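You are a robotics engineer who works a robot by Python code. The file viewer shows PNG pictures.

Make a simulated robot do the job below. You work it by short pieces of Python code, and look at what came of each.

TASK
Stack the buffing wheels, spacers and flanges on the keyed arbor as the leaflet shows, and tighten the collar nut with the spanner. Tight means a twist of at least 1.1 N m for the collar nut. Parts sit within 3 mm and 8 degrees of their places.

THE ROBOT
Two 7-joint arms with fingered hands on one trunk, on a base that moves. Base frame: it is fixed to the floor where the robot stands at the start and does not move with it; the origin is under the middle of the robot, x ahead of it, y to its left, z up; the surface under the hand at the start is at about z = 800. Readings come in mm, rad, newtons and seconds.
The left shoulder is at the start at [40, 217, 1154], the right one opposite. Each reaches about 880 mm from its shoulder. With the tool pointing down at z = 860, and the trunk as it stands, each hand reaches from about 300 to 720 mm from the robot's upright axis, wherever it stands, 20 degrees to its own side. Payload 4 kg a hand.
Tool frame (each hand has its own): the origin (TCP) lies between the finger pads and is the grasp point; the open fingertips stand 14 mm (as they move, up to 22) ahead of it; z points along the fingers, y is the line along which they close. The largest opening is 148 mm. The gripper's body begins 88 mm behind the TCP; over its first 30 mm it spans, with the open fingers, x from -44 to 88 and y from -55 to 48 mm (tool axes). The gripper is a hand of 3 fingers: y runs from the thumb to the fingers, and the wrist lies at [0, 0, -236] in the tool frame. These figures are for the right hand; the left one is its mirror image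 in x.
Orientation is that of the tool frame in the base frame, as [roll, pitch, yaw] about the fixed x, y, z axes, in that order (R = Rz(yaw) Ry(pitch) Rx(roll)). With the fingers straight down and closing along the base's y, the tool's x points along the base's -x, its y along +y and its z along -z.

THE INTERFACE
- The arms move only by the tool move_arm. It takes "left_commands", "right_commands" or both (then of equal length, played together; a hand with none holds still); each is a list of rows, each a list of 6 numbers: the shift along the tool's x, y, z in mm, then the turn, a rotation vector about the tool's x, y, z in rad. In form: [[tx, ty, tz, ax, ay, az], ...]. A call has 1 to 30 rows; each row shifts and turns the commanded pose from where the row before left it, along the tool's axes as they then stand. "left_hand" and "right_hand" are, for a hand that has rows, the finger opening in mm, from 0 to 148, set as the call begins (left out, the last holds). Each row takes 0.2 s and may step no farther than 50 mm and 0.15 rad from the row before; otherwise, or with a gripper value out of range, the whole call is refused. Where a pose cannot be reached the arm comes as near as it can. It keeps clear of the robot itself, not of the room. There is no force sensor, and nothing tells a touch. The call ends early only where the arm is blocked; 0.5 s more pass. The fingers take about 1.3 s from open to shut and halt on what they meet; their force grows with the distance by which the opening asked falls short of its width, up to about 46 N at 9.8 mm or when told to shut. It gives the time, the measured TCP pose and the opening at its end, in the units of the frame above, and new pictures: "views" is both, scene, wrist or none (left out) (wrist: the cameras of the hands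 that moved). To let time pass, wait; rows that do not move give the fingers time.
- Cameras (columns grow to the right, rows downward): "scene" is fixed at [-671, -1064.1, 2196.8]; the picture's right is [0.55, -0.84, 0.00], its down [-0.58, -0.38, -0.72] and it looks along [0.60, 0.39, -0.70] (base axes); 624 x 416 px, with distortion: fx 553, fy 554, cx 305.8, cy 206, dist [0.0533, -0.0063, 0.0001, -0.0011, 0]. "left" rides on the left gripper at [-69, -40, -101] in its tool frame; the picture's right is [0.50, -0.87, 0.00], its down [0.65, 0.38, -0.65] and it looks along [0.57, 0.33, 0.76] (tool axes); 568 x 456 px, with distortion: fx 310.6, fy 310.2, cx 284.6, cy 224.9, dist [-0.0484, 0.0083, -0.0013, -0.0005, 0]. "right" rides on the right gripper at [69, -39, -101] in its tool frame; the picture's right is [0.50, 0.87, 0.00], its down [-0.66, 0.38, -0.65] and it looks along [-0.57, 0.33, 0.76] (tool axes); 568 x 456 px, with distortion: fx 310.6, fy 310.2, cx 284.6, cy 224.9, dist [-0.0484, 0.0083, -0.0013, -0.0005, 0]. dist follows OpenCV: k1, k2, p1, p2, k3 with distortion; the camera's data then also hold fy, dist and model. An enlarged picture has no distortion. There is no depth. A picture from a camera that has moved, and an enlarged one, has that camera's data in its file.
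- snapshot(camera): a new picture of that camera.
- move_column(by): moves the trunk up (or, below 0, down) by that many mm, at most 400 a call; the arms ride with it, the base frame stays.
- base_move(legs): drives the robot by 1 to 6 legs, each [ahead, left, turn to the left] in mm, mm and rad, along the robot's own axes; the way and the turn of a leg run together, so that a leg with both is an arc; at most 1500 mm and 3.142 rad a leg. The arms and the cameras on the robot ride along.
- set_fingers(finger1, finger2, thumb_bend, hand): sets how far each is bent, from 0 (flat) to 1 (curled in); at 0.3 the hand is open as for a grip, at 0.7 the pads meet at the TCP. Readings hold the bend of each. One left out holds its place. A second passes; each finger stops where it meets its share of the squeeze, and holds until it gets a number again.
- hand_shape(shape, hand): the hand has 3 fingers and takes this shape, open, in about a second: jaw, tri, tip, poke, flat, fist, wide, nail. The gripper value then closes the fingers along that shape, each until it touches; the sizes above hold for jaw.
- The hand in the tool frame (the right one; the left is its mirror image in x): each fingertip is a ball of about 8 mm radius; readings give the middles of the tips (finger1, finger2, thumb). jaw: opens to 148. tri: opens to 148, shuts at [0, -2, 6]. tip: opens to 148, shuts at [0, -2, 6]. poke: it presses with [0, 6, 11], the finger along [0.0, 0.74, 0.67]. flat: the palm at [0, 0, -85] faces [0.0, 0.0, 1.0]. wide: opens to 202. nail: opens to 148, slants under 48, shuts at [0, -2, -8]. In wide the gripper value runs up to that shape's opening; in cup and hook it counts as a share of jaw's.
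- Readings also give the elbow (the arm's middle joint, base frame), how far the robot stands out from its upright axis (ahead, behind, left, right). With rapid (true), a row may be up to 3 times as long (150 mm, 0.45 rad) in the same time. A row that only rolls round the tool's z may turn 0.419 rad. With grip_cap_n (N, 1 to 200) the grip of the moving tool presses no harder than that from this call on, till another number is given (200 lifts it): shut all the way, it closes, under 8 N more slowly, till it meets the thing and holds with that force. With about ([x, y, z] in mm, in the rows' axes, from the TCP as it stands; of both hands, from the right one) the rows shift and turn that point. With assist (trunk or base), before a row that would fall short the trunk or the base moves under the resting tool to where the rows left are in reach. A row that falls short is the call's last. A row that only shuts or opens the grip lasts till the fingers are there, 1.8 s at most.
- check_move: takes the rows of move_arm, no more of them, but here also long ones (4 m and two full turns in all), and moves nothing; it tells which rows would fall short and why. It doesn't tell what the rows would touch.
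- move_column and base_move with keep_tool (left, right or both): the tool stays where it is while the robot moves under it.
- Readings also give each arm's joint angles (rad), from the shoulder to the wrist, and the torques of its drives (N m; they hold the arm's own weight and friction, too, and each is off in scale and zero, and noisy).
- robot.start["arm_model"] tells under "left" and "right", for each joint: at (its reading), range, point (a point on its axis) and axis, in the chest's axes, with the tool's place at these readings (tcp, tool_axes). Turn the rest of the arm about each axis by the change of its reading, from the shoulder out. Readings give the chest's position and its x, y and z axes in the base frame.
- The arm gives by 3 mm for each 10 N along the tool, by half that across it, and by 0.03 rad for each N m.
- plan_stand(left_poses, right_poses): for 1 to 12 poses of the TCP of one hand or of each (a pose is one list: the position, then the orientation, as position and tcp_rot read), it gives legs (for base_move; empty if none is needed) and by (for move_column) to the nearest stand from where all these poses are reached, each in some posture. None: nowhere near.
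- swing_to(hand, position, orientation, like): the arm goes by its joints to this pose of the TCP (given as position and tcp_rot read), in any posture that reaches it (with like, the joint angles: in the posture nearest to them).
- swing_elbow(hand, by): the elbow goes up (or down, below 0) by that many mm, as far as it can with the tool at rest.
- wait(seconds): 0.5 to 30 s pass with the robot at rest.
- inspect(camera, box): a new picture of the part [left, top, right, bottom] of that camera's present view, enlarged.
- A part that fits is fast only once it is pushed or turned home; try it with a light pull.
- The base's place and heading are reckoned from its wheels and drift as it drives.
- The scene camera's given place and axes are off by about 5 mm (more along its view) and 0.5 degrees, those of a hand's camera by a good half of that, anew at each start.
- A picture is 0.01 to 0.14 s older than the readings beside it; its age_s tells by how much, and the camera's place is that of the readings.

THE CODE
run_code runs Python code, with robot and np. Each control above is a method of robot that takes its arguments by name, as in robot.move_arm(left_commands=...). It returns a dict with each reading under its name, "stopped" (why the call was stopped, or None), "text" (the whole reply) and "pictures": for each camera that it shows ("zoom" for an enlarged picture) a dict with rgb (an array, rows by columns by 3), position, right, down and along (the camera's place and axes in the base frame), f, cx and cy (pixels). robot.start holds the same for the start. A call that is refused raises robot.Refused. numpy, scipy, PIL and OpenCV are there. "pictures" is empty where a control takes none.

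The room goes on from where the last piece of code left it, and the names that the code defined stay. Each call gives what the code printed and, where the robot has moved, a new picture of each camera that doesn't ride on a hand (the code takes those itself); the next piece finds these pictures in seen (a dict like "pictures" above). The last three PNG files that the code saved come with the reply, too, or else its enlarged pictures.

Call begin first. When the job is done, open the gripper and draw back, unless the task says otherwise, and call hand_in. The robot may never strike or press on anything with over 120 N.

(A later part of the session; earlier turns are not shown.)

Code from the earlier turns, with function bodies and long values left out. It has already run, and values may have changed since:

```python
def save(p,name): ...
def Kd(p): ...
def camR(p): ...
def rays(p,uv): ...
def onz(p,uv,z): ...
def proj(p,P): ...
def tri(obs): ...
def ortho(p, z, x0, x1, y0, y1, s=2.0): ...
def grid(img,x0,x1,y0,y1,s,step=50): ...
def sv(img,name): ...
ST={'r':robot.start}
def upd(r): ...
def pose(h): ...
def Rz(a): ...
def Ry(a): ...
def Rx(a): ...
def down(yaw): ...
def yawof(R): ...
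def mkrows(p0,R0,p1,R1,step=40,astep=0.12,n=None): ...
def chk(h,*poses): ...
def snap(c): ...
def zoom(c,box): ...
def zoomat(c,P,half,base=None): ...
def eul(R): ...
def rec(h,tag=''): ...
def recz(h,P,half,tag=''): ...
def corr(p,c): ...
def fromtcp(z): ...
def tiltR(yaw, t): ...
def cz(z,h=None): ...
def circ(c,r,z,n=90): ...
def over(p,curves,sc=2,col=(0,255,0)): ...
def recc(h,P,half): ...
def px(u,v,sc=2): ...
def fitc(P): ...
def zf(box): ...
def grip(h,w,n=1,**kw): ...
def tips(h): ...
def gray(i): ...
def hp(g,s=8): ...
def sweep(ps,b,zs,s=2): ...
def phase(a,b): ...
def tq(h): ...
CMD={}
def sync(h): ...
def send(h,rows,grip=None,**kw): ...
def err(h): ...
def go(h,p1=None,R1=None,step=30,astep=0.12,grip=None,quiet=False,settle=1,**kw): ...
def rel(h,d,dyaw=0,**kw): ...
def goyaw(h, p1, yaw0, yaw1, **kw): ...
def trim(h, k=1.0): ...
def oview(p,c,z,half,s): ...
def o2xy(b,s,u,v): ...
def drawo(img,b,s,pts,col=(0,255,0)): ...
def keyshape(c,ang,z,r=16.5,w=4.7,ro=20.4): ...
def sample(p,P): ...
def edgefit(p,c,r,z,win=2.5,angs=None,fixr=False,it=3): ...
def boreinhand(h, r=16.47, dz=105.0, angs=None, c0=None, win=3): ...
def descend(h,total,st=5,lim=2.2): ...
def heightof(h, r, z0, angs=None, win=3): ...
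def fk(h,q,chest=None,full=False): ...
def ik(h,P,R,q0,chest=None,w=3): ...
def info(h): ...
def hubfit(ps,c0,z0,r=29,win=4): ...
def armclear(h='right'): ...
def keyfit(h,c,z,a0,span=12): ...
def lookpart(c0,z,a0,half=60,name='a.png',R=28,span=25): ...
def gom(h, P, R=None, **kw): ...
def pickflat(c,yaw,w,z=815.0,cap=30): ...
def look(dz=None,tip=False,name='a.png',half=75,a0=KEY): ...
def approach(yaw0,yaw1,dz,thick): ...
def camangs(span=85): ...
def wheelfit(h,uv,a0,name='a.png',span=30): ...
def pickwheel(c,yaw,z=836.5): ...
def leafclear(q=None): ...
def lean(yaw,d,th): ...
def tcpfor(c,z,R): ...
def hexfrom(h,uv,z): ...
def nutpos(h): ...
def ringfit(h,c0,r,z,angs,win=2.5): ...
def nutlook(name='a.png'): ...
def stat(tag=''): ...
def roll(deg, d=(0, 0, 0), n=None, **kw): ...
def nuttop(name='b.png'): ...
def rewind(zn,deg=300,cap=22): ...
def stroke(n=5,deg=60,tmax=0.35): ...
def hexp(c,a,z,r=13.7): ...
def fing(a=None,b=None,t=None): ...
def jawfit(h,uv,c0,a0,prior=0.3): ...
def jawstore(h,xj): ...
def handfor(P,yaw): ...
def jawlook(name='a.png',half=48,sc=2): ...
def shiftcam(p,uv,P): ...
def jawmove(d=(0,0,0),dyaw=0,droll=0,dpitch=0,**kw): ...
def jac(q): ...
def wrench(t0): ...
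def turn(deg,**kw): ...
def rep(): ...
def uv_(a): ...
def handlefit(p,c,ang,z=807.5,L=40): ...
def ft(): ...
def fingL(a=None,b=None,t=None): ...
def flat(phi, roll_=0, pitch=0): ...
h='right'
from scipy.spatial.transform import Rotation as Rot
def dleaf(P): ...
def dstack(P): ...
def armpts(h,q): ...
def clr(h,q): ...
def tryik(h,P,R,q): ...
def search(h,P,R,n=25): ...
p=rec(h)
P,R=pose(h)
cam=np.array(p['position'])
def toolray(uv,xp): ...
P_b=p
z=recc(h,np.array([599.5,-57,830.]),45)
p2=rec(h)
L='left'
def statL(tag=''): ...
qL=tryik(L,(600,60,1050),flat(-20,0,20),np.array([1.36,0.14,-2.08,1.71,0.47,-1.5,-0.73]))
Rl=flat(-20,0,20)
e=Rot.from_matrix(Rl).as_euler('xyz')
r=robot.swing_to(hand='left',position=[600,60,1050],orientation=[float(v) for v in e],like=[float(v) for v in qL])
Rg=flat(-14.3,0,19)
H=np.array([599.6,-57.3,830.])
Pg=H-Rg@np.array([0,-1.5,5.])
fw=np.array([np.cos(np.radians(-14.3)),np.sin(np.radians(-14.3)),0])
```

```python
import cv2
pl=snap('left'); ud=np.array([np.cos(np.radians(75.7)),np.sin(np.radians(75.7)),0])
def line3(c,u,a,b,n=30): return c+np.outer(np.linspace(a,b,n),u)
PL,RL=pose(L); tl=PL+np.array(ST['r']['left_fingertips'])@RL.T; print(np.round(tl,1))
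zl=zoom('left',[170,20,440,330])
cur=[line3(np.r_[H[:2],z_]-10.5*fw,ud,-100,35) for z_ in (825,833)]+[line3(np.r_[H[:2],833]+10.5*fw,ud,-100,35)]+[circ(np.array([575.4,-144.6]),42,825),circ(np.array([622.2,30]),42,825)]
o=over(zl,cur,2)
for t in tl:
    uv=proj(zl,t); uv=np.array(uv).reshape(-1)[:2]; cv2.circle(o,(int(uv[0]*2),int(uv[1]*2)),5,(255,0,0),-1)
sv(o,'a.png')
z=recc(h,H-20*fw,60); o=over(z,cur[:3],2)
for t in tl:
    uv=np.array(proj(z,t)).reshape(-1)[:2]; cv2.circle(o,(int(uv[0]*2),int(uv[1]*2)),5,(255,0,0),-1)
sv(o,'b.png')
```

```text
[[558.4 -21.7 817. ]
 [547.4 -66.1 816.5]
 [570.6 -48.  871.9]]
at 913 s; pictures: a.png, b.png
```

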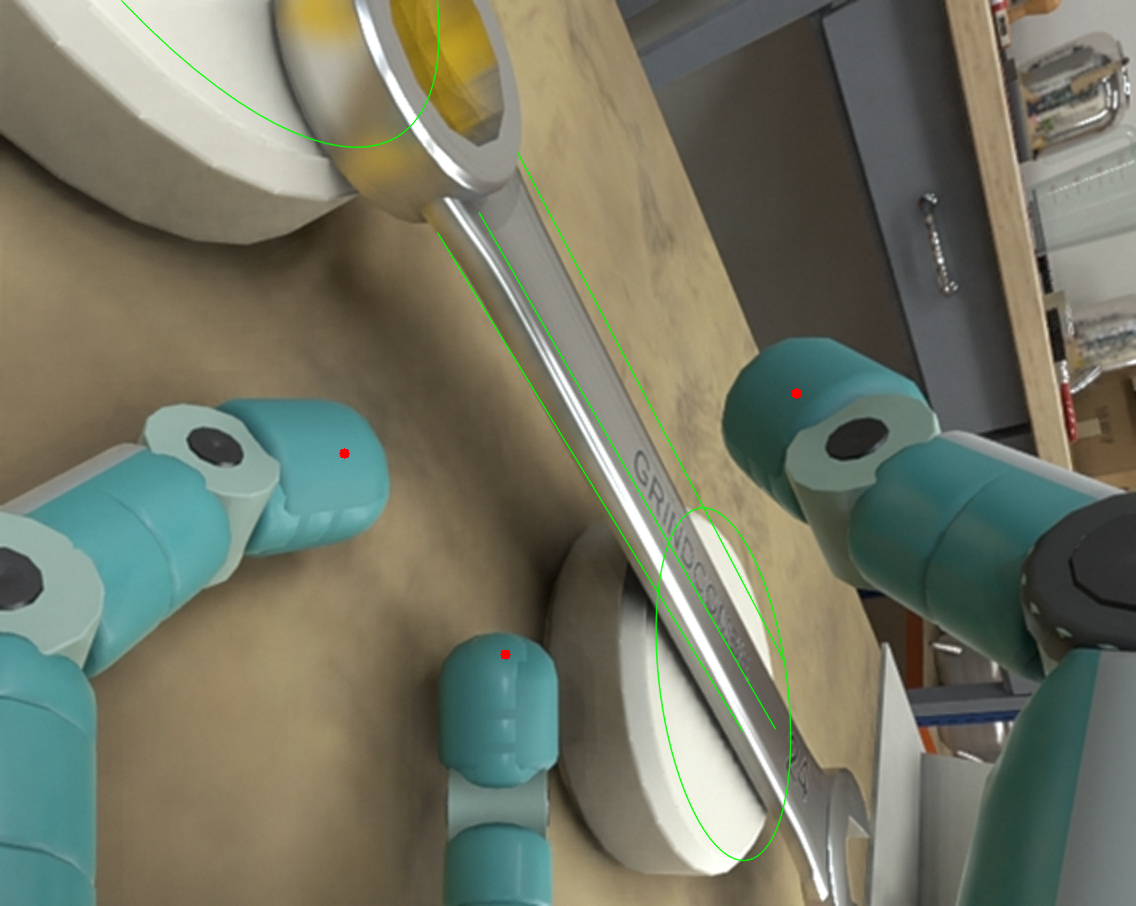

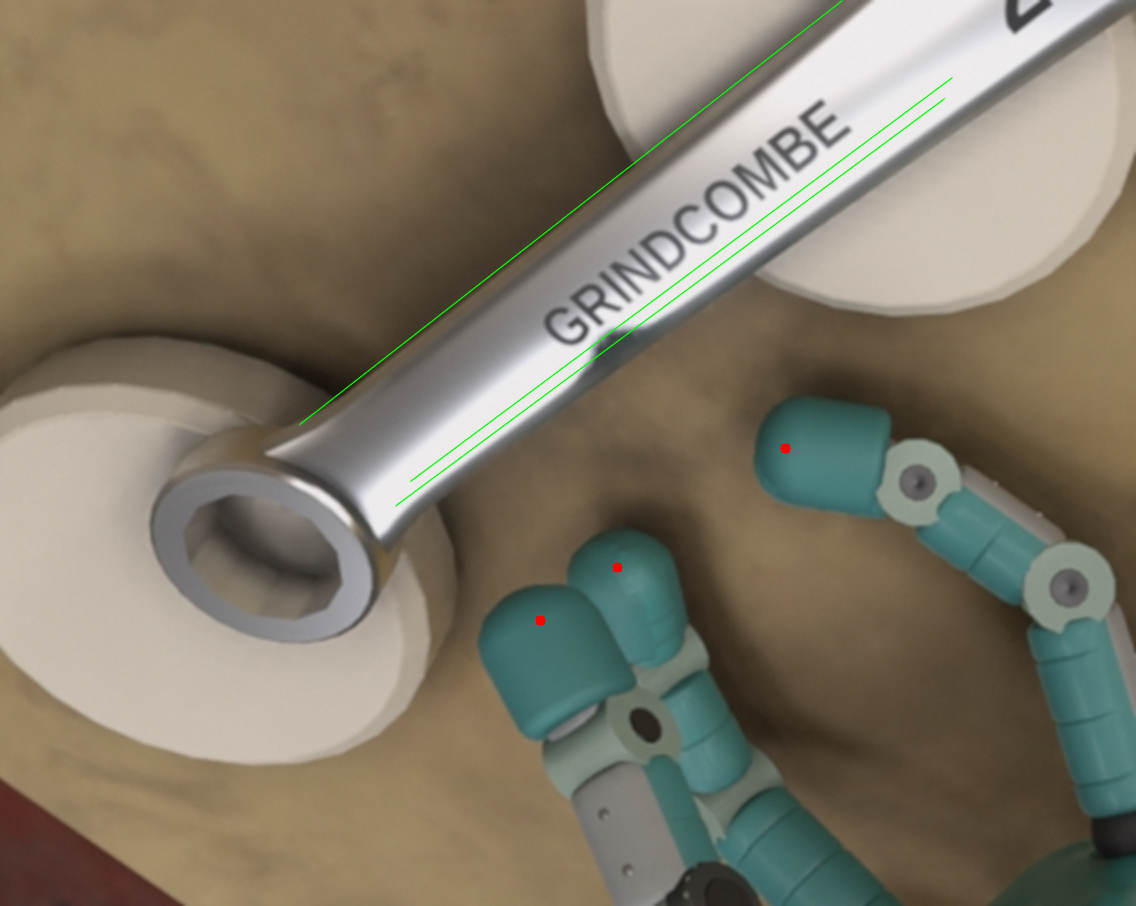

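```python
p3=rec(h)
for zz in [816,818,820,822,825]:
    out=[]
    for pp in (P_b,p2,p3):
        try:
            c_,r_,e_=edgefit(pp,np.array([394,-95.]),44,zz,win=5); out.append((np.round(c_,1).tolist(),round(float(r_),1)))
        except Exception as e: out.append(None)
    print(zz,out)
# letter G and the '24' seen in the left zoom and right zoom
print('G',tri([(zl,(640/2,468/2)),(z,(560/2,330/2))]))
print('E',tri([(zl,(738/2,665/2)),(z,(828/2,122/2))]))
ims=[]
for pp in (P_b,p2,p3,zl):
    ims.append(grid(ortho(pp,828,570,640,-130,30,4.0),570,640,-130,30,4.0,step=10))
sv(np.vstack(ims),'a.png')
```

```text
816 [([388.1, -92.9], 45.9), ([389.0, -93.3], 45.7), ([391.3, -92.9], 45.4)]
818 [([389.3, -94.1], 45.6), ([390.9, -94.5], 45.4), ([392.6, -94.1], 45.2)]
820 [([390.7, -95.1], 45.2), ([392.7, -95.5], 45.1), ([393.7, -95.4], 44.9)]
822 [([392.0, -96.2], 44.9), ([394.6, -96.6], 44.8), ([394.9, -96.7], 44.7)]
825 [([394.0, -97.8], 44.4), ([397.5, -98.3], 44.3), ([396.7, -98.5], 44.3)]
G (array([590.343, -75.304, 833.766]), array([2.002, 2.002]))
E (array([ 575.343, -135.048,  830.144]), array([1.141, 1.141]))
at 913 s; pictures: a.png
```

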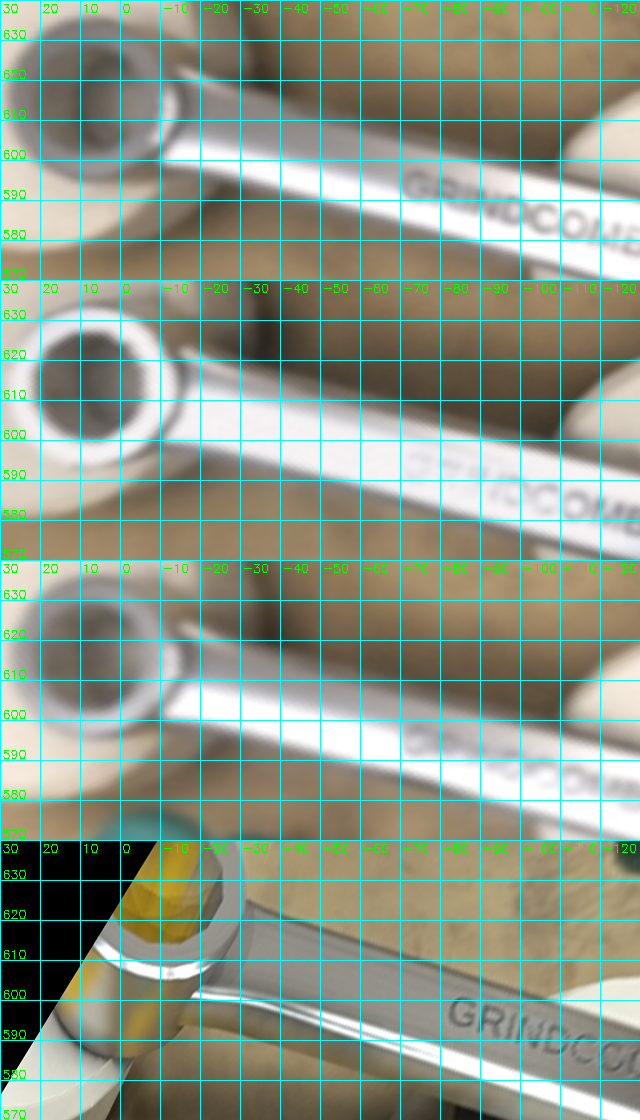

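```python
Rg=flat(-14.3,0,20); H=np.array([598.4,-57.0,826.5]); Pg=H-Rg@np.array([0,-1.5,5.]); Pg[2]=826.0
def tipsW(hh=L):
    P,R=pose(hh); return P+np.array(ST['r'][hh+'_fingertips'])@R.T
go(L,Pg-40*fw,Rg,step=5,quiet=True); statL(); print(np.round(tipsW(),1).tolist(),ST['r']['left_joint torques'])
go(L,Pg-18*fw,Rg,step=6,quiet=True); statL(); print(np.round(tipsW(),1).tolist(),ST['r']['left_joint torques'])
save(zoom('left',[150,20,440,330]),'a.png')
save(recc(h,H-10*fw,60),'b.png')
```

```text
L [553.8 -45.8 827.3] cmd [554.6 -45.8 826. ] phi -14.4 pitch 20.1 xz 0.1 q [ 1.21  0.21 -2.    1.87  0.36 -1.77 -0.7 ] elb [ 377.  264. 1017.] {'stack': 248, 'leaf': 347, 'z': 857}
[[560.5, -24.1, 813.1], [549.4, -68.6, 812.6], [573.8, -50.7, 867.6]] [11.78, -1.21, 6.07, 3.49, -0.7, -0.65, -0.05]
 L [575.7 -49.7 826.5] cmd [575.9 -51.3 826. ] phi -14.4 pitch 20.0 xz 0.1 q [ 1.24  0.19 -2.    1.8   0.35 -1.68 -0.72] elb [ 383.  258. 1026.] {'stack': 249, 'leaf': 340, 'z': 858}
[[582.4, -28.0, 812.3], [571.4, -72.5, 811.8], [595.6, -54.6, 866.8]] [12.05, -1.05, 6.2, 2.67, -0.72, -0.62, -0.1]
at 915 s; pictures: scene, a.png, b.png
```

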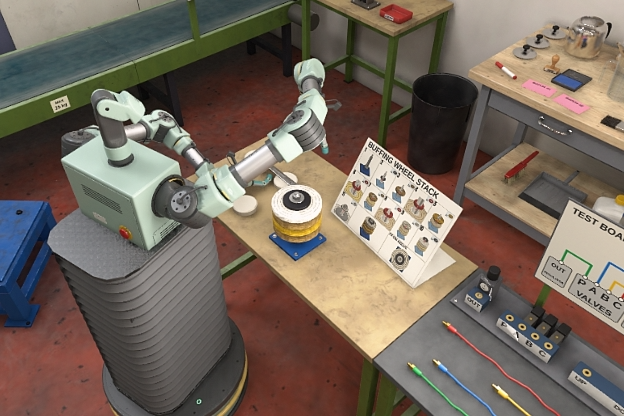

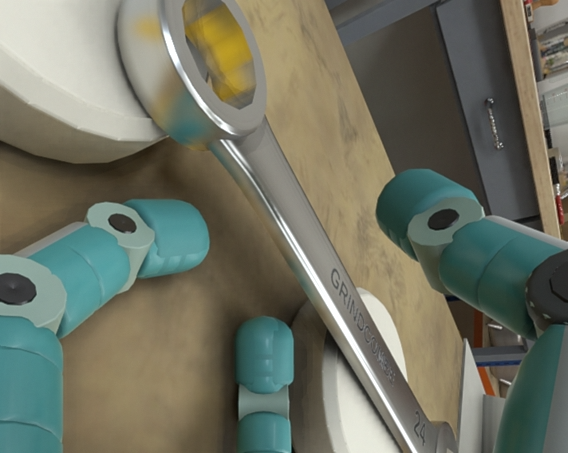

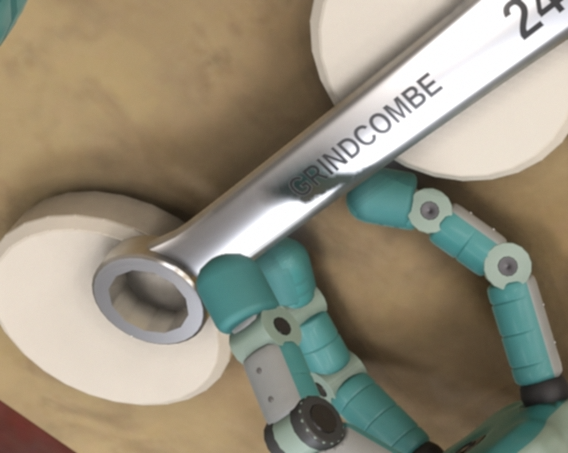

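```python
go(L,Pg+1*fw,Rg,step=5,quiet=True); statL(); print(np.round(tipsW(),1).tolist(),ST['r']['left_joint torques'])
r=robot.move_arm(left_commands=[[0]*6],grip_cap_n=35); upd(r)
fingL(None,None,0.65); print(np.round(tipsW(),1).tolist())
save(zoom('left',[150,20,440,330]),'a.png')
go(L,Pg+1*fw+[0,0,3],Rg,step=2,quiet=True); statL(); print(np.round(tipsW(),1).tolist(),ST['r']['left_joint torques'])
save(zoom('left',[150,20,440,330]),'b.png')
save(recc(h,H-10*fw,60),'c.png')
```

```text
L [593.9 -56.  826.6] cmd [594.3 -56.  826. ] phi -14.4 pitch 20.0 xz 0.1 q [ 1.26  0.17 -2.02  1.73  0.34 -1.6  -0.72] elb [ 386.  251. 1035.] {'stack': 249, 'leaf': 333, 'z': 858}
[[600.6, -34.3, 812.4], [589.6, -78.8, 811.9], [613.8, -60.9, 866.9]] [12.85, -1.2, 6.45, 2.22, -0.71, -0.63, -0.04]
[[601.2, -35.0, 813.0], [590.1, -79.5, 812.5], [605.0, -59.0, 841.5]]
 L [594.8 -54.2 829.5] cmd [594.3 -56.  829. ] phi -14.4 pitch 20.0 xz 0.1 q [ 1.27  0.17 -2.02  1.73  0.35 -1.6  -0.73] elb [ 382.  252. 1035.] {'stack': 249, 'leaf': 334, 'z': 861}
[[601.5, -32.5, 815.3], [590.5, -77.0, 814.8], [605.9, -57.0, 844.5]] [12.23, -0.47, 6.27, 2.67, -0.64, -0.71, -0.03]
at 919 s; pictures: scene, a.png, b.png, c.png
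```

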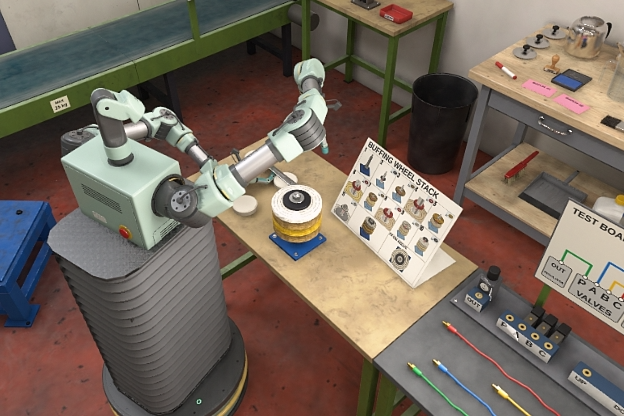

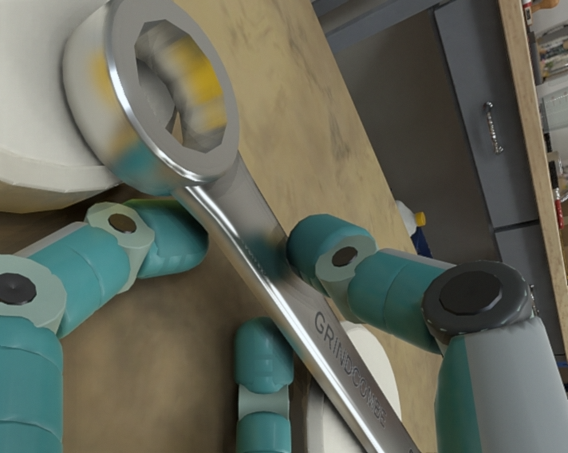

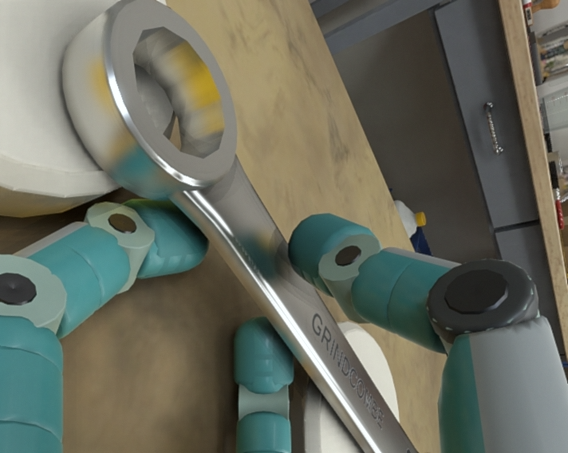

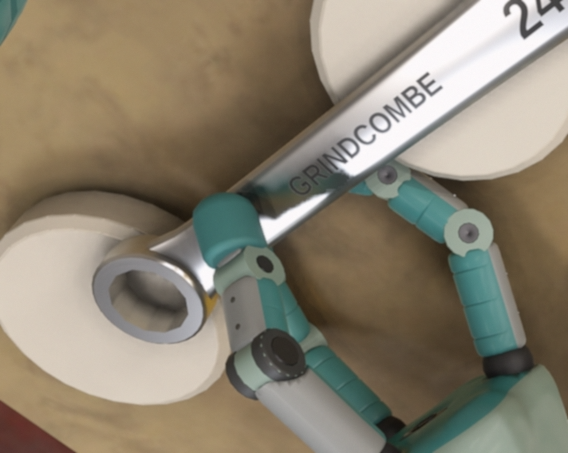

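```python
go(L,Pg+0*fw+[0,0,3.5],Rg,step=2,quiet=True)
fingL(None,None,0.76); print(np.round(tips(L),1).tolist()); statL()
save(zoom('left',[150,20,440,330]),'a.png')
go(L,Pg+[0,0,22],Rg,step=4,quiet=True); statL(); print(np.round(tips(L),1).tolist(),ST['r']['left_joint torques'])
save(snap('left'),'b.png')
save(recc(h,H+np.array([-15,-60,20]),150),'c.png')
```

```text
w 14.4 bend [0.59, 0.59, 0.71] r [26.522 28.264  1.931] z [6.1 6.8 4.8]
[[-22.4, 14.2, 6.1], [23.7, 15.4, 6.8], [0.7, -1.8, 4.8]]
 L [596.9 -55.3 838.1] cmd [593.3 -55.7 829.5] phi -14.3 pitch 18.8 xz 0.0 q [ 1.28  0.17 -2.01  1.74  0.35 -1.61 -0.73] elb [ 385.  252. 1038.] {'stack': 251, 'leaf': 336, 'z': 869}
 L [592.2 -53.9 848. ] cmd [593.3 -55.7 848. ] phi -14.4 pitch 20.0 xz -0.1 q [ 1.3   0.18 -1.99  1.78  0.39 -1.64 -0.75] elb [ 389.  256. 1047.] {'stack': 250, 'leaf': 339, 'z': 879}
w 13.8 bend [0.59, 0.59, 0.82] r [27.624 27.522  1.603] z [6.8 7.2 3.2]
[[-24.1, 13.5, 6.8], [21.8, 16.8, 7.2], [0.1, -1.6, 3.2]] [13.04, -0.49, 7.27, 2.34, -0.93, -1.13, 0.09]
at 922 s; pictures: scene, a.png, b.png, c.png
```

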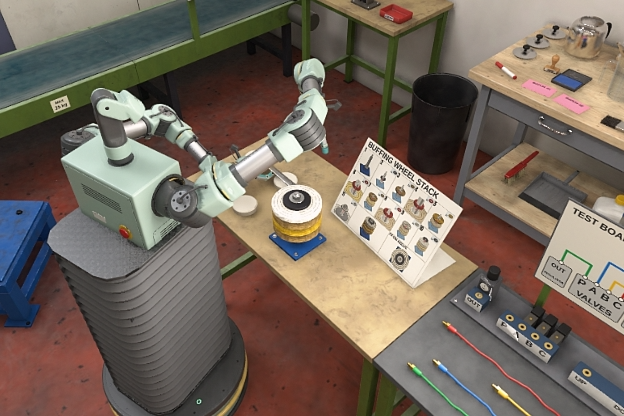

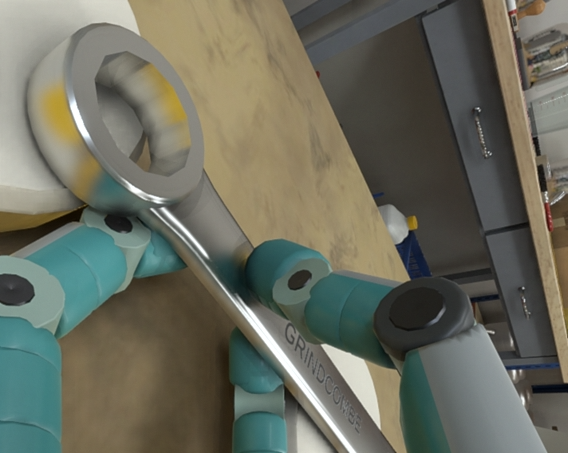

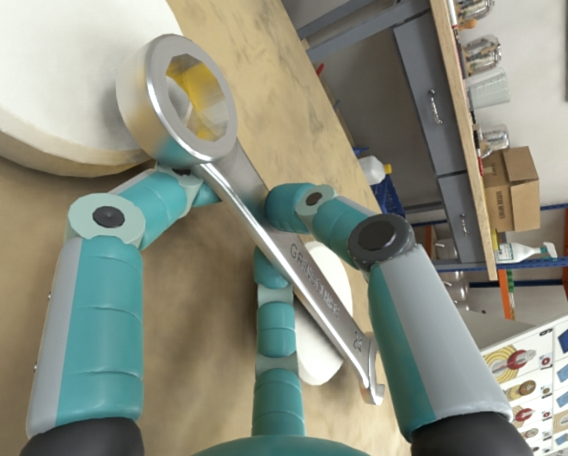

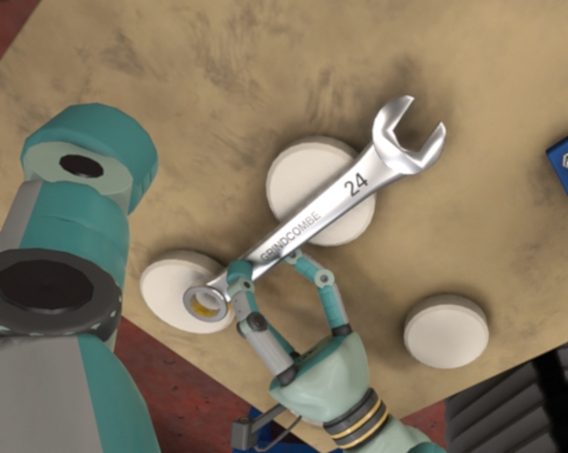

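```python
A=zoom('left',[90,20,420,420]); t0=np.array(tips(L))
r=robot.wait(seconds=15); upd(r)
for k in range(2):
    go(L,Pg+[0,0,45],Rg,step=25,quiet=True,settle=0); go(L,Pg+[0,0,25],Rg,step=25,quiet=True,settle=0)
    go(L,Pg+[0,0,25]-25*fw,Rg,step=25,quiet=True,settle=0); go(L,Pg+[0,0,25],Rg,step=25,quiet=True,settle=0)
go(L,Pg+[0,0,22],Rg,step=4,quiet=True); statL()
B=zoom('left',[90,20,420,420]); print(np.round(tips(L),1).tolist(),ST['r']['left_joint torques'])
sv(np.hstack([A['rgb'],B['rgb'],(A['rgb']//2+B['rgb']//2)]),'a.png')
```

```text
w 13.8 bend [0.59, 0.59, 0.82] r [27.624 27.522  1.603] z [6.8 7.2 3.2]
 L [593.6 -55.6 849.2] cmd [593.3 -55.7 848. ] phi -14.6 pitch 19.8 xz 0.5 q [ 1.3   0.18 -1.98  1.78  0.39 -1.63 -0.74] elb [ 386.  257. 1044.] {'stack': 250, 'leaf': 338, 'z': 881}
w 13.8 bend [0.59, 0.6, 0.73] r [29.49  27.096  0.64 ] z [6.1 5.6 3. ]
[[-24.9, 15.8, 6.1], [21.1, 17.0, 5.6], [-0.4, 0.5, 3.0]] [12.24, -1.13, 6.17, 2.8, -0.91, -0.65, -0.06]
at 945 s; pictures: scene, a.png
```

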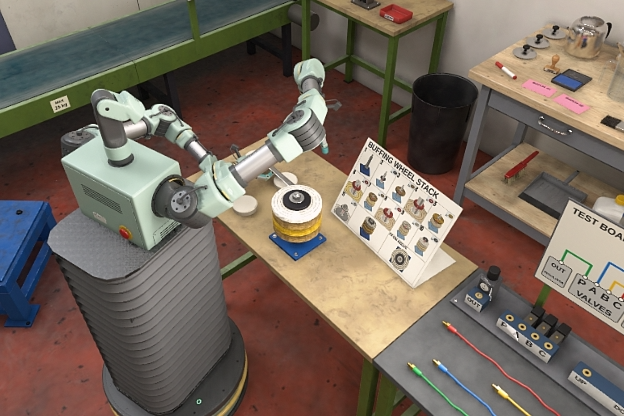

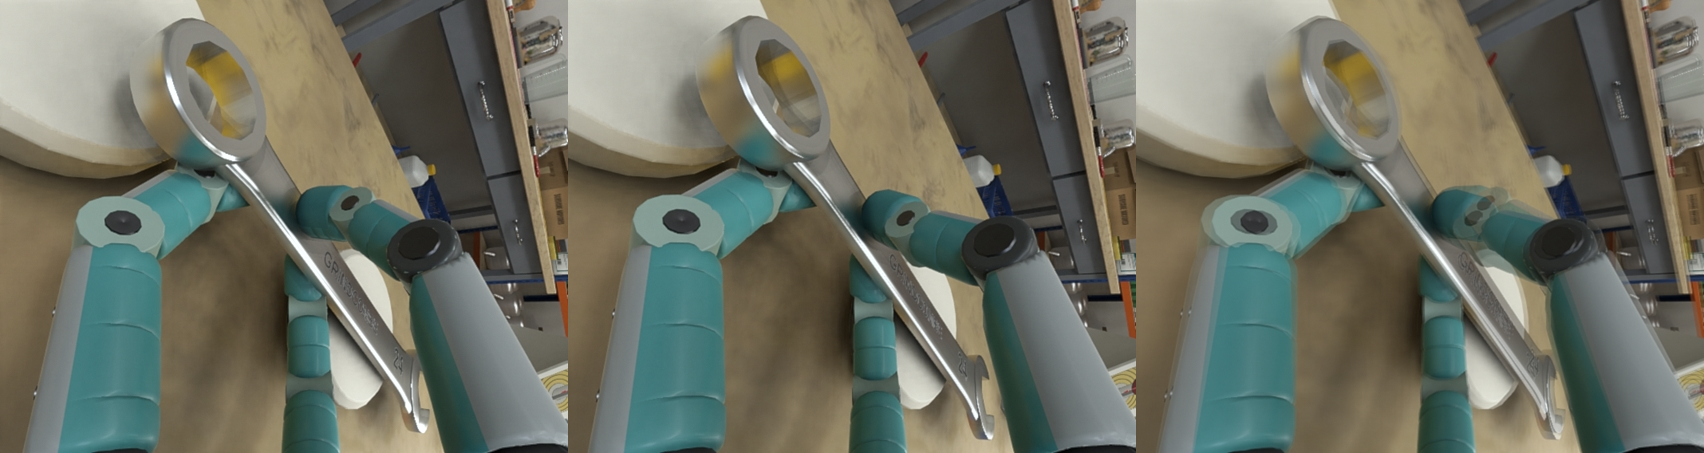

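```python
go(L,Pg+[0,0,48],Rg,step=6,quiet=True); statL(); print(np.round(tips(L),1).tolist(),ST['r']['left_joint torques'])
zl=zoom('left',[90,20,420,420]); save(zl,'a.png')
zr=recc(h,H+np.array([-15,-60,48]),150); save(zr,'b.png')
zs=zoom('scene',[225,135,315,205]); save(zs,'c.png')
```

```text
L [592.9 -54.4 875.8] cmd [593.3 -55.7 874. ] phi -14.3 pitch 20.1 xz -0.2 q [ 1.35  0.2  -1.96  1.84  0.46 -1.67 -0.76] elb [ 393.  262. 1065.] {'stack': 250, 'leaf': 345, 'z': 908}
w 13.2 bend [0.59, 0.6, 0.73] r [27.415 27.312  0.64 ] z [5.8 6.4 3. ]
[[-24.6, 12.1, 5.8], [20.0, 18.6, 6.4], [-0.4, 0.5, 3.0]] [13.66, -1.1, 7.93, 3.15, -1.12, -0.88, 0.31]
at 946 s; pictures: scene, a.png, b.png, c.png
```

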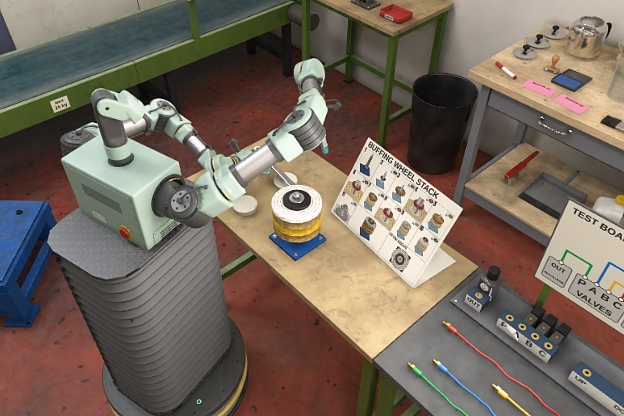

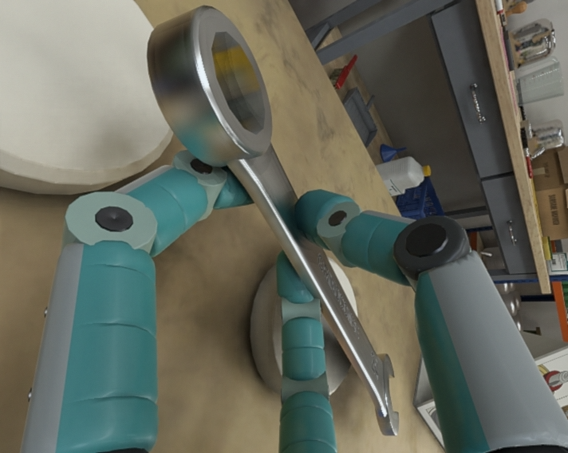

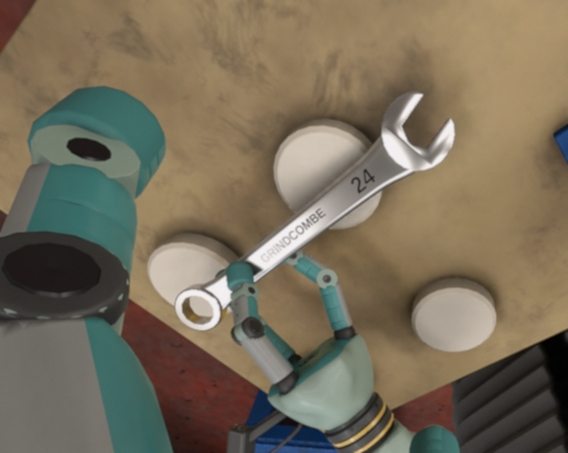

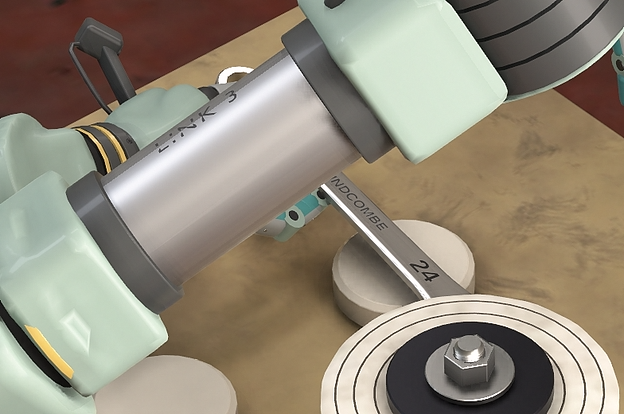

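```python
go(L,Pg+9*ud+[0,0,30],Rg,step=6,quiet=True)
go(L,Pg+9*ud+[0,0,6],Rg,step=4,quiet=True); statL(); print(np.round(tips(L),1).tolist(),ST['r']['left_joint torques'])
fingL(None,None,0.6); sync(L); statL()
go(L,Pg+9*ud+[0,0,0],Rg,step=3,quiet=True); statL(); print(np.round(tipsW(),1).tolist())
save(zoom('left',[90,20,420,420]),'a.png')
p=rec(h); sv(grid(ortho(p,829,520,660,-280,60,3.0),520,660,-280,60,3.0,step=20),'b.png')
```

```text
L [592.3 -47.9 840.7] cmd [595.6 -47.  832. ] phi -14.4 pitch 19.5 xz 0.2 q [ 1.28  0.2  -2.    1.77  0.35 -1.61 -0.74] elb [ 382.  258. 1040.] {'stack': 256, 'leaf': 343, 'z': 872}
w 13.6 bend [0.59, 0.6, 0.73] r [28.144 25.321  0.6  ] z [5.6 5.4 2.2]
[[-24.0, 14.7, 5.6], [20.4, 15.0, 5.4], [0.0, 0.6, 2.2]] [8.87, 2.65, 2.65, -1.35, 1.06, 0.49, -0.02]
 L [593.2 -47.  833.6] cmd [593.2 -47.  833.6] phi -14.4 pitch 20.2 xz 0.3 q [ 1.28  0.2  -2.01  1.76  0.35 -1.61 -0.74] elb [ 381.  260. 1038.] {'stack': 257, 'leaf': 342, 'z': 865}
 L [596.1 -48.1 825. ] cmd [595.6 -47.  826. ] phi -14.0 pitch 20.1 xz -0.1 q [ 1.26  0.19 -2.02  1.73  0.34 -1.59 -0.74] elb [ 382.  253. 1034.] {'stack': 257, 'leaf': 340, 'z': 857}
[[600.7, -32.0, 826.1], [593.0, -65.9, 824.9], [607.6, -51.7, 844.0]]
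at 952 s; pictures: scene, a.png, b.png
```

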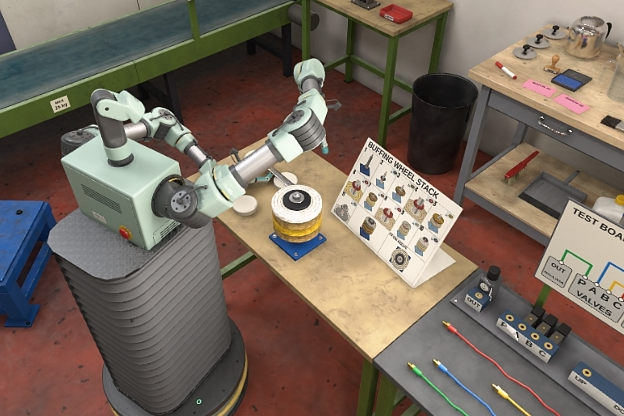

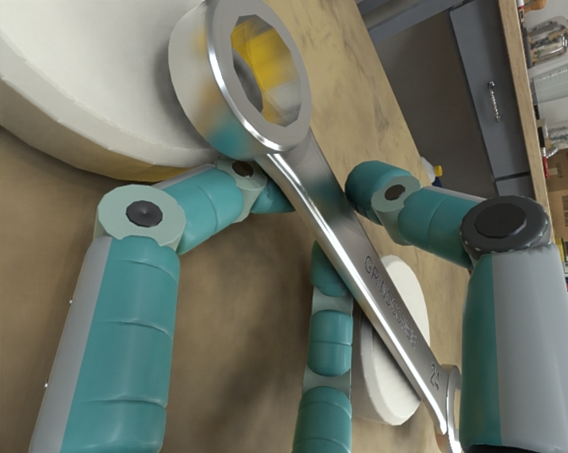

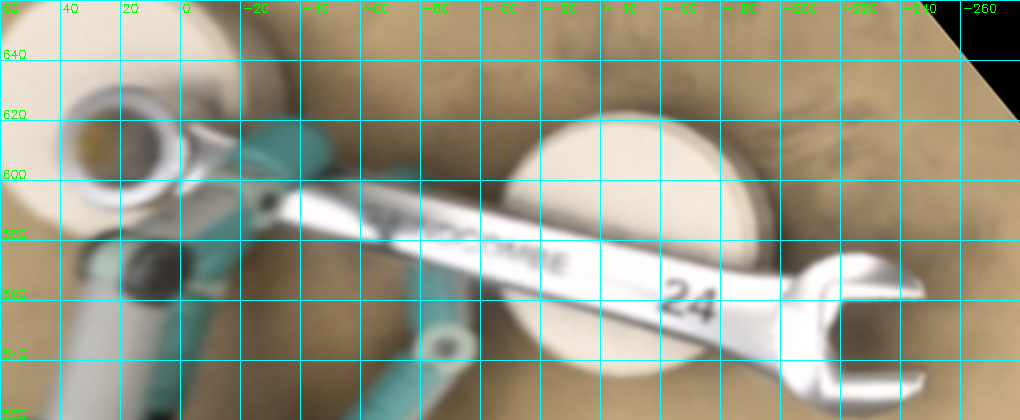

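```python
r=robot.wait(seconds=0.5); upd(r); print(np.round(tips(L),1).tolist(),r['left_joint torques']); statL()
save(snap('left'),'a.png'); save(recc(h,H-10*fw,70),'b.png'); save(zoom('scene',[235,150,305,200]),'c.png')
```

```text
w 12.2 bend [0.69, 0.67, 0.61] r [16.743 18.517 22.011] z [0.2 1.9 4.8]
[[-16.7, -1.2, 0.2], [18.5, -0.8, 1.9], [0.7, -22.0, 4.8]] [12.84, 2.56, 6.77, 0.27, -0.75, -1.48, 0.02]
 L [596.2 -48.  825. ] cmd [595.6 -47.  826. ] phi -14.0 pitch 20.1 xz -0.1 q [ 1.26  0.19 -2.02  1.73  0.34 -1.59 -0.74] elb [ 384.  259. 1036.] {'stack': 257, 'leaf': 340, 'z': 857}
at 952 s; pictures: scene, a.png, b.png, c.png
```

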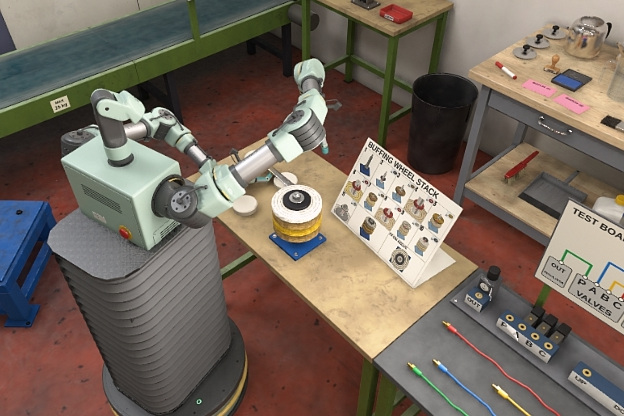

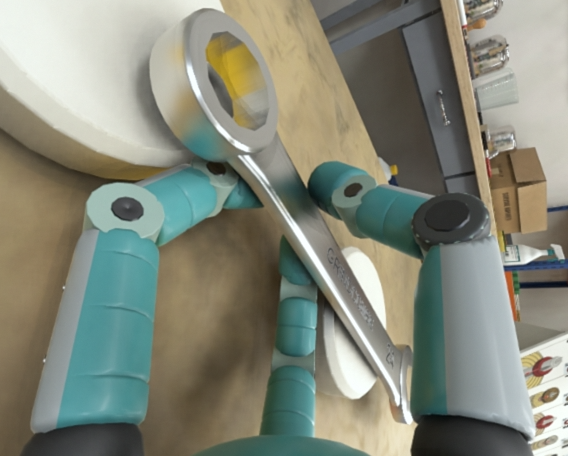

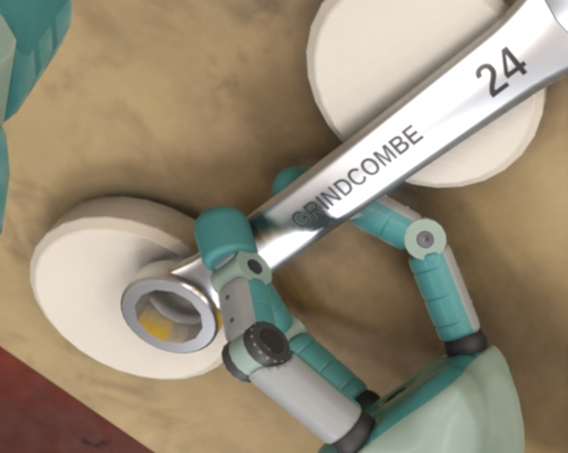

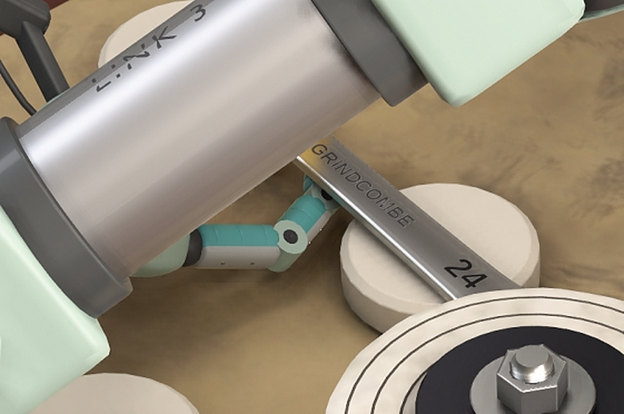

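```python
grip(L,36); print(np.round(tips(L),1).tolist(),ST['r']['left_joint torques']); sync(L); statL(); print(np.round(tipsW(),1).tolist())
save(snap('left'),'a.png'); save(recc(h,H-10*fw,70),'c.png')
p=rec(h); sv(grid(ortho(p,829,520,660,-280,60,3.0),520,660,-280,60,3.0,step=20),'b.png')
```

```text
w 36.1 bend [0.7, 0.66, 0.6] r [16.    20.588 23.705] z [-1.3  2.4  5.2]
[[-16.0, 0.1, -1.3], [20.5, 1.9, 2.4], [0.5, -23.7, 5.2]] [13.26, 1.99, 6.12, 0.71, -0.71, -1.1, -0.07]
 L [597.  -46.3 824.9] cmd [597.  -46.3 824.9] phi -14.1 pitch 20.0 xz -0.2 q [ 1.26  0.19 -2.02  1.73  0.34 -1.59 -0.74] elb [ 384.  259. 1036.] {'stack': 257, 'leaf': 341, 'z': 857}
[[599.7, -30.5, 825.3], [593.5, -66.6, 822.2], [609.5, -50.1, 845.4]]
at 953 s; pictures: scene, a.png, c.png, b.png
```

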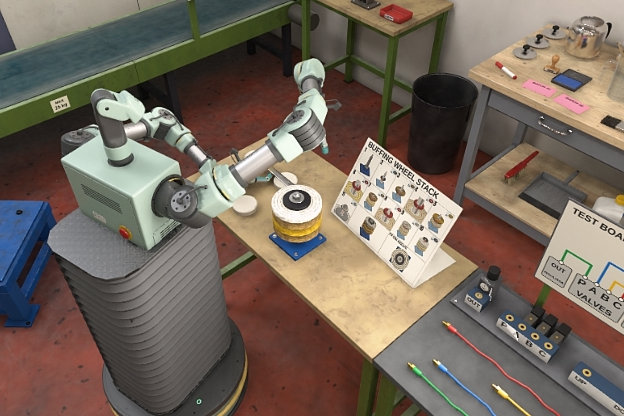

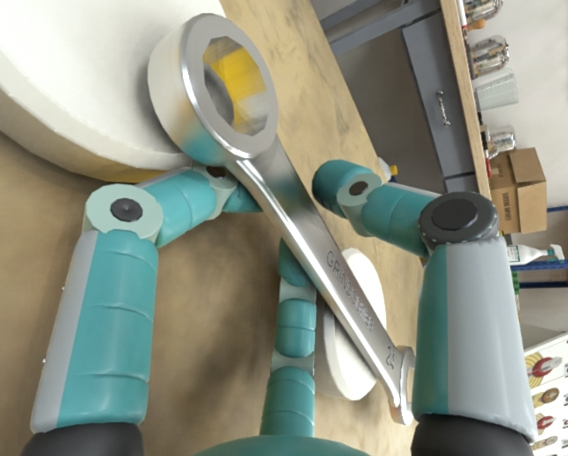

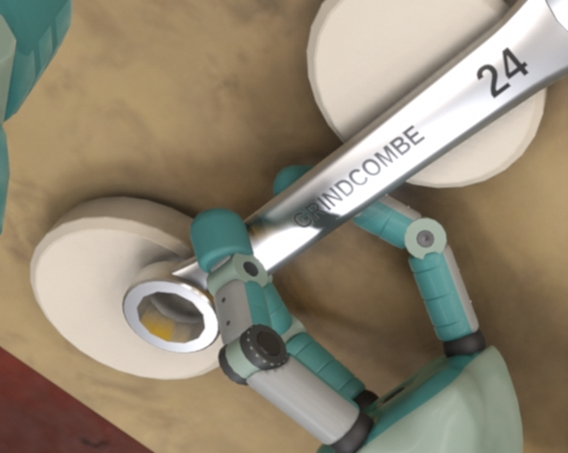

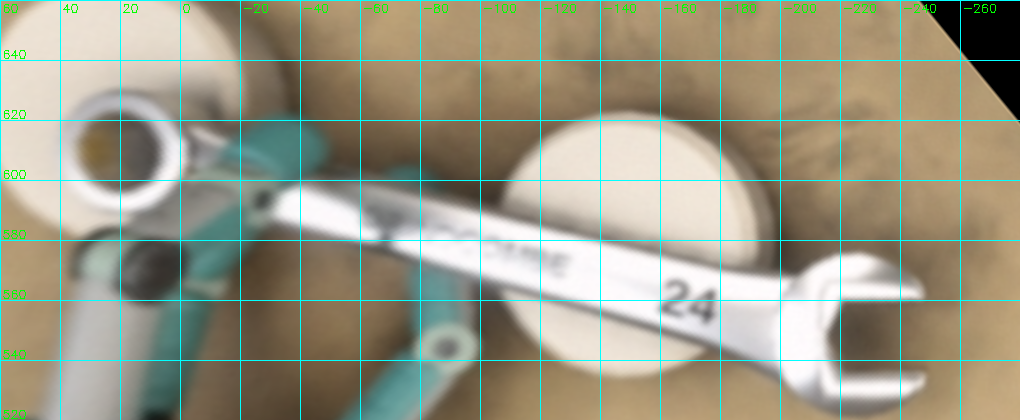

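```python
fingL(0.6,0.6,0.55); print(np.round(tips(L),1).tolist(),ST['r']['left_joint torques'])
r=robot.wait(seconds=0.5); upd(r); print(np.round(tips(L),1).tolist(),ST['r']['left_joint torques'])
statL(); print(np.round(tipsW(),1).tolist())
save(snap('left'),'a.png'); save(recc(h,H-10*fw,70),'c.png')
```

```text
w 36.5 bend [0.61, 0.6, 0.55] r [29.374 26.594 36.3  ] z [-0.5  5.7  6.4]
[[-28.6, 6.7, -0.5], [23.2, 13.0, 5.7], [-0.1, -36.3, 6.4]] [14.16, 11.65, 5.86, -5.26, -0.25, -4.18, -0.5]
w 36.5 bend [0.61, 0.6, 0.55] r [28.956 26.594 36.3  ] z [0.9 5.7 6.4]
[[-27.8, 8.1, 0.9], [23.2, 13.0, 5.7], [-0.1, -36.3, 6.4]] [13.82, 8.51, 5.32, -4.83, -0.04, -2.99, -0.37]
 L [593.  -52.2 826.3] cmd [597.  -46.3 824.9] phi -14.0 pitch 20.1 xz 0.2 q [ 1.26  0.18 -2.01  1.74  0.34 -1.6  -0.73] elb [ 385.  258. 1032.] {'stack': 251, 'leaf': 336, 'z': 859}
[[597.8, -24.8, 818.3], [588.3, -75.0, 812.2], [611.0, -56.4, 858.2]]
at 955 s; pictures: scene, a.png, c.png
```

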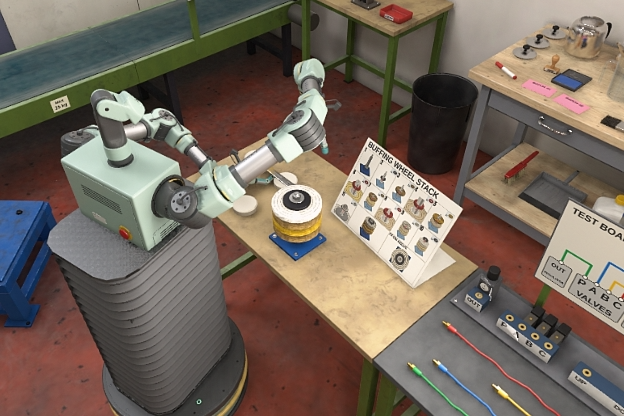

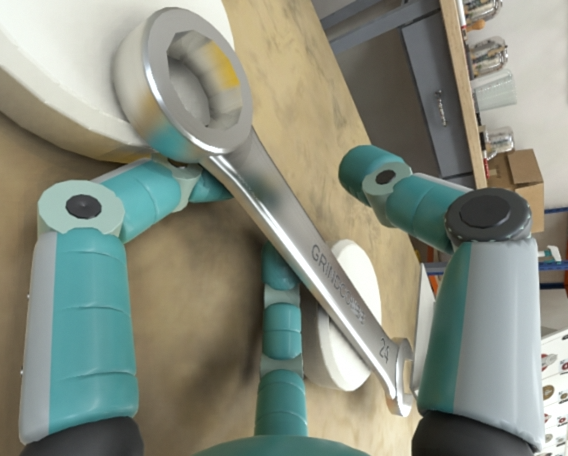

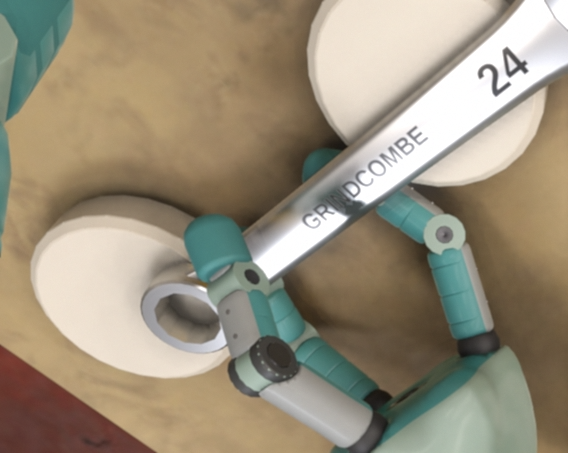

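```python
go(L,Pg-2*ud,Rg,step=4,quiet=True); statL(); print(np.round(tips(L),1).tolist(),ST['r']['left_joint torques'])
go(L,Pg-1*ud-45*fw,Rg,step=8,quiet=True); statL(); print(np.round(tips(L),1).tolist(),ST['r']['left_joint torques'])
go(L,Pg-45*fw+[0,0,60],Rg,step=15,quiet=True)
p=rec(h); sv(grid(ortho(p,829,520,680,-280,90,3.0),520,680,-280,90,3.0,step=20),'b.png'); save(snap('left'),'a.png')
```

```text
L [593.4 -56.9 827.6] cmd [592.9 -57.7 826. ] phi -14.1 pitch 19.8 xz -0.1 q [ 1.26  0.17 -2.    1.73  0.35 -1.61 -0.74] elb [ 384.  251. 1031.] {'stack': 246, 'leaf': 331, 'z': 860}
w 36.7 bend [0.63, 0.6, 0.55] r [26.537 26.594 36.3  ] z [-2.7  5.7  6.4]
[[-25.0, 8.9, -2.7], [23.2, 13.0, 5.7], [-0.1, -36.3, 6.4]] [12.38, 0.0, 6.17, 3.01, -0.69, -0.69, -0.13]
 L [550.1 -46.4 827. ] cmd [549.5 -45.6 826. ] phi -14.3 pitch 19.7 xz 0.1 q [ 1.2   0.21 -1.99  1.88  0.36 -1.78 -0.7 ] elb [ 374.  266. 1013.] {'stack': 246, 'leaf': 348, 'z': 860}
w 38.5 bend [0.6, 0.6, 0.55] r [26.333 26.594 36.3  ] z [6.  5.7 6.4]
[[-22.9, 13.0, 6.0], [23.2, 13.0, 5.7], [-0.1, -36.3, 6.4]] [11.22, -0.4, 6.44, 3.03, -0.81, -0.85, 0.07]
at 960 s; pictures: scene, b.png, a.png
```

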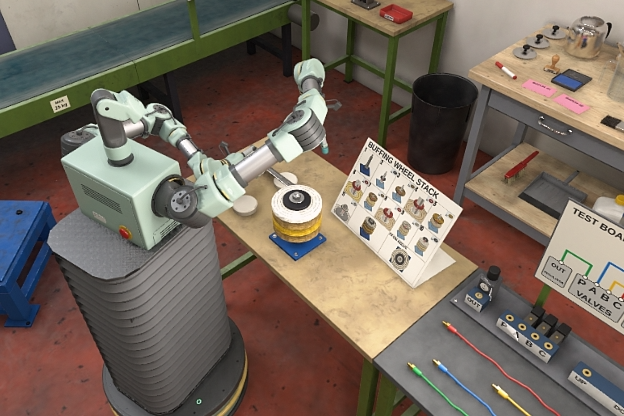

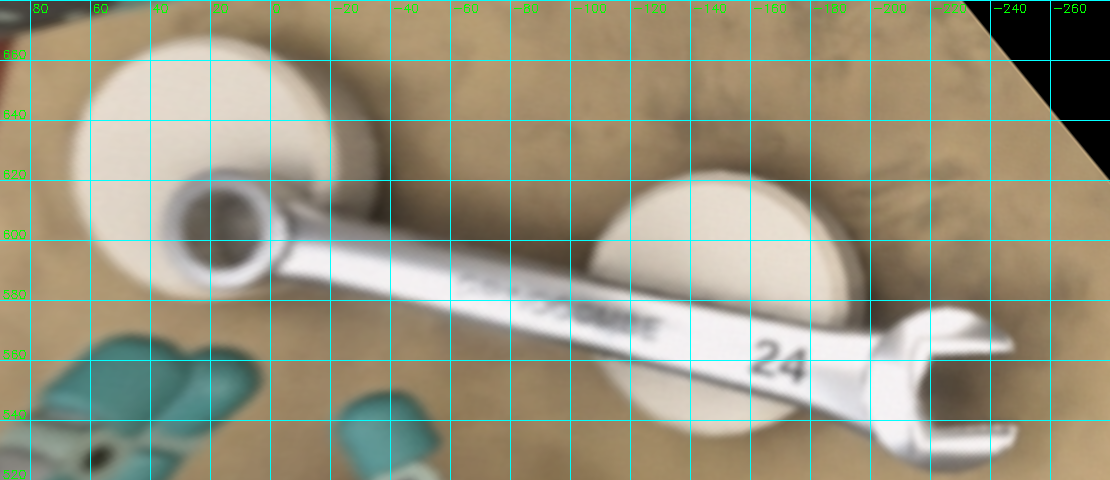

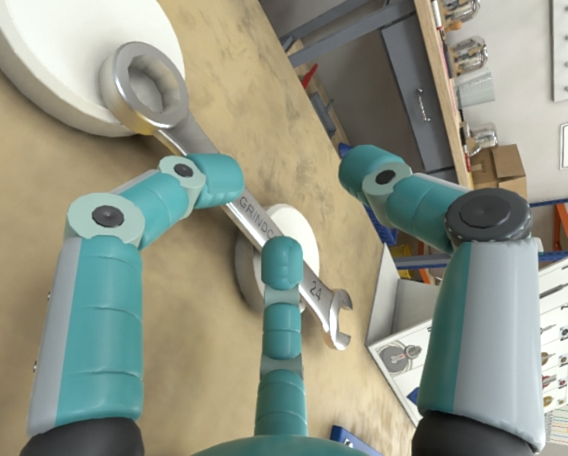

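```python
go(L,np.array([540,150,1000.]),flat(-25,0,20),step=30,quiet=True); statL()
go(L,np.array([520,260,1020.]),flat(-25,0,20),step=30,quiet=True); statL()
grip(h,70,grip_cap_n=10)
go(h,np.array([603,0,960.]),down(167.5),step=35,quiet=True); stat(); print(armclear())
go(h,np.array([603,12,885.]),down(167.5),step=20,quiet=True); stat(); print(armclear())
p=rec(h); save(p,'a.png'); sv(grid(ortho(p,834,560,680,-60,70,5.0),560,680,-60,70,5.0,step=10),'b.png')
```

```text
L [541.1 150.9 996.3] cmd [ 540.  150. 1000.] phi -25.0 pitch 20.0 xz 0.1 q [ 1.75  0.95 -2.11  2.38  0.26 -1.1  -1.09] elb [ 271.  501. 1181.] {'stack': 455, 'leaf': 594, 'z': 1029}
 L [ 520.1  260.5 1018.9] cmd [ 520.  260. 1020.] phi -25.0 pitch 20.0 xz 0.1 q [ 1.89  1.33 -2.17  2.35  0.25 -0.65 -1.46] elb [ 150.  565. 1179.] {'stack': 561, 'leaf': 707, 'z': 1051}
 yaw 167.5 cmd [603.   0. 960.] z 961.1 e [-1.3  0.5  1.1] [-0.2  0.2 -0.1] [21.21  0.5   4.14 -2.59  0.03  0.01 -0.01] q7 -0.993 w 70.0
258
 yaw 167.5 cmd [603.  12. 885.] z 885.6 e [-0.4  0.3  0.6] [-0.2  0.2 -0.1] [22.16  0.91  4.47 -1.93 -0.01 -0.18  0.08] q7 -0.929 w 70.0
232
at 971 s; pictures: scene, a.png, b.png
```

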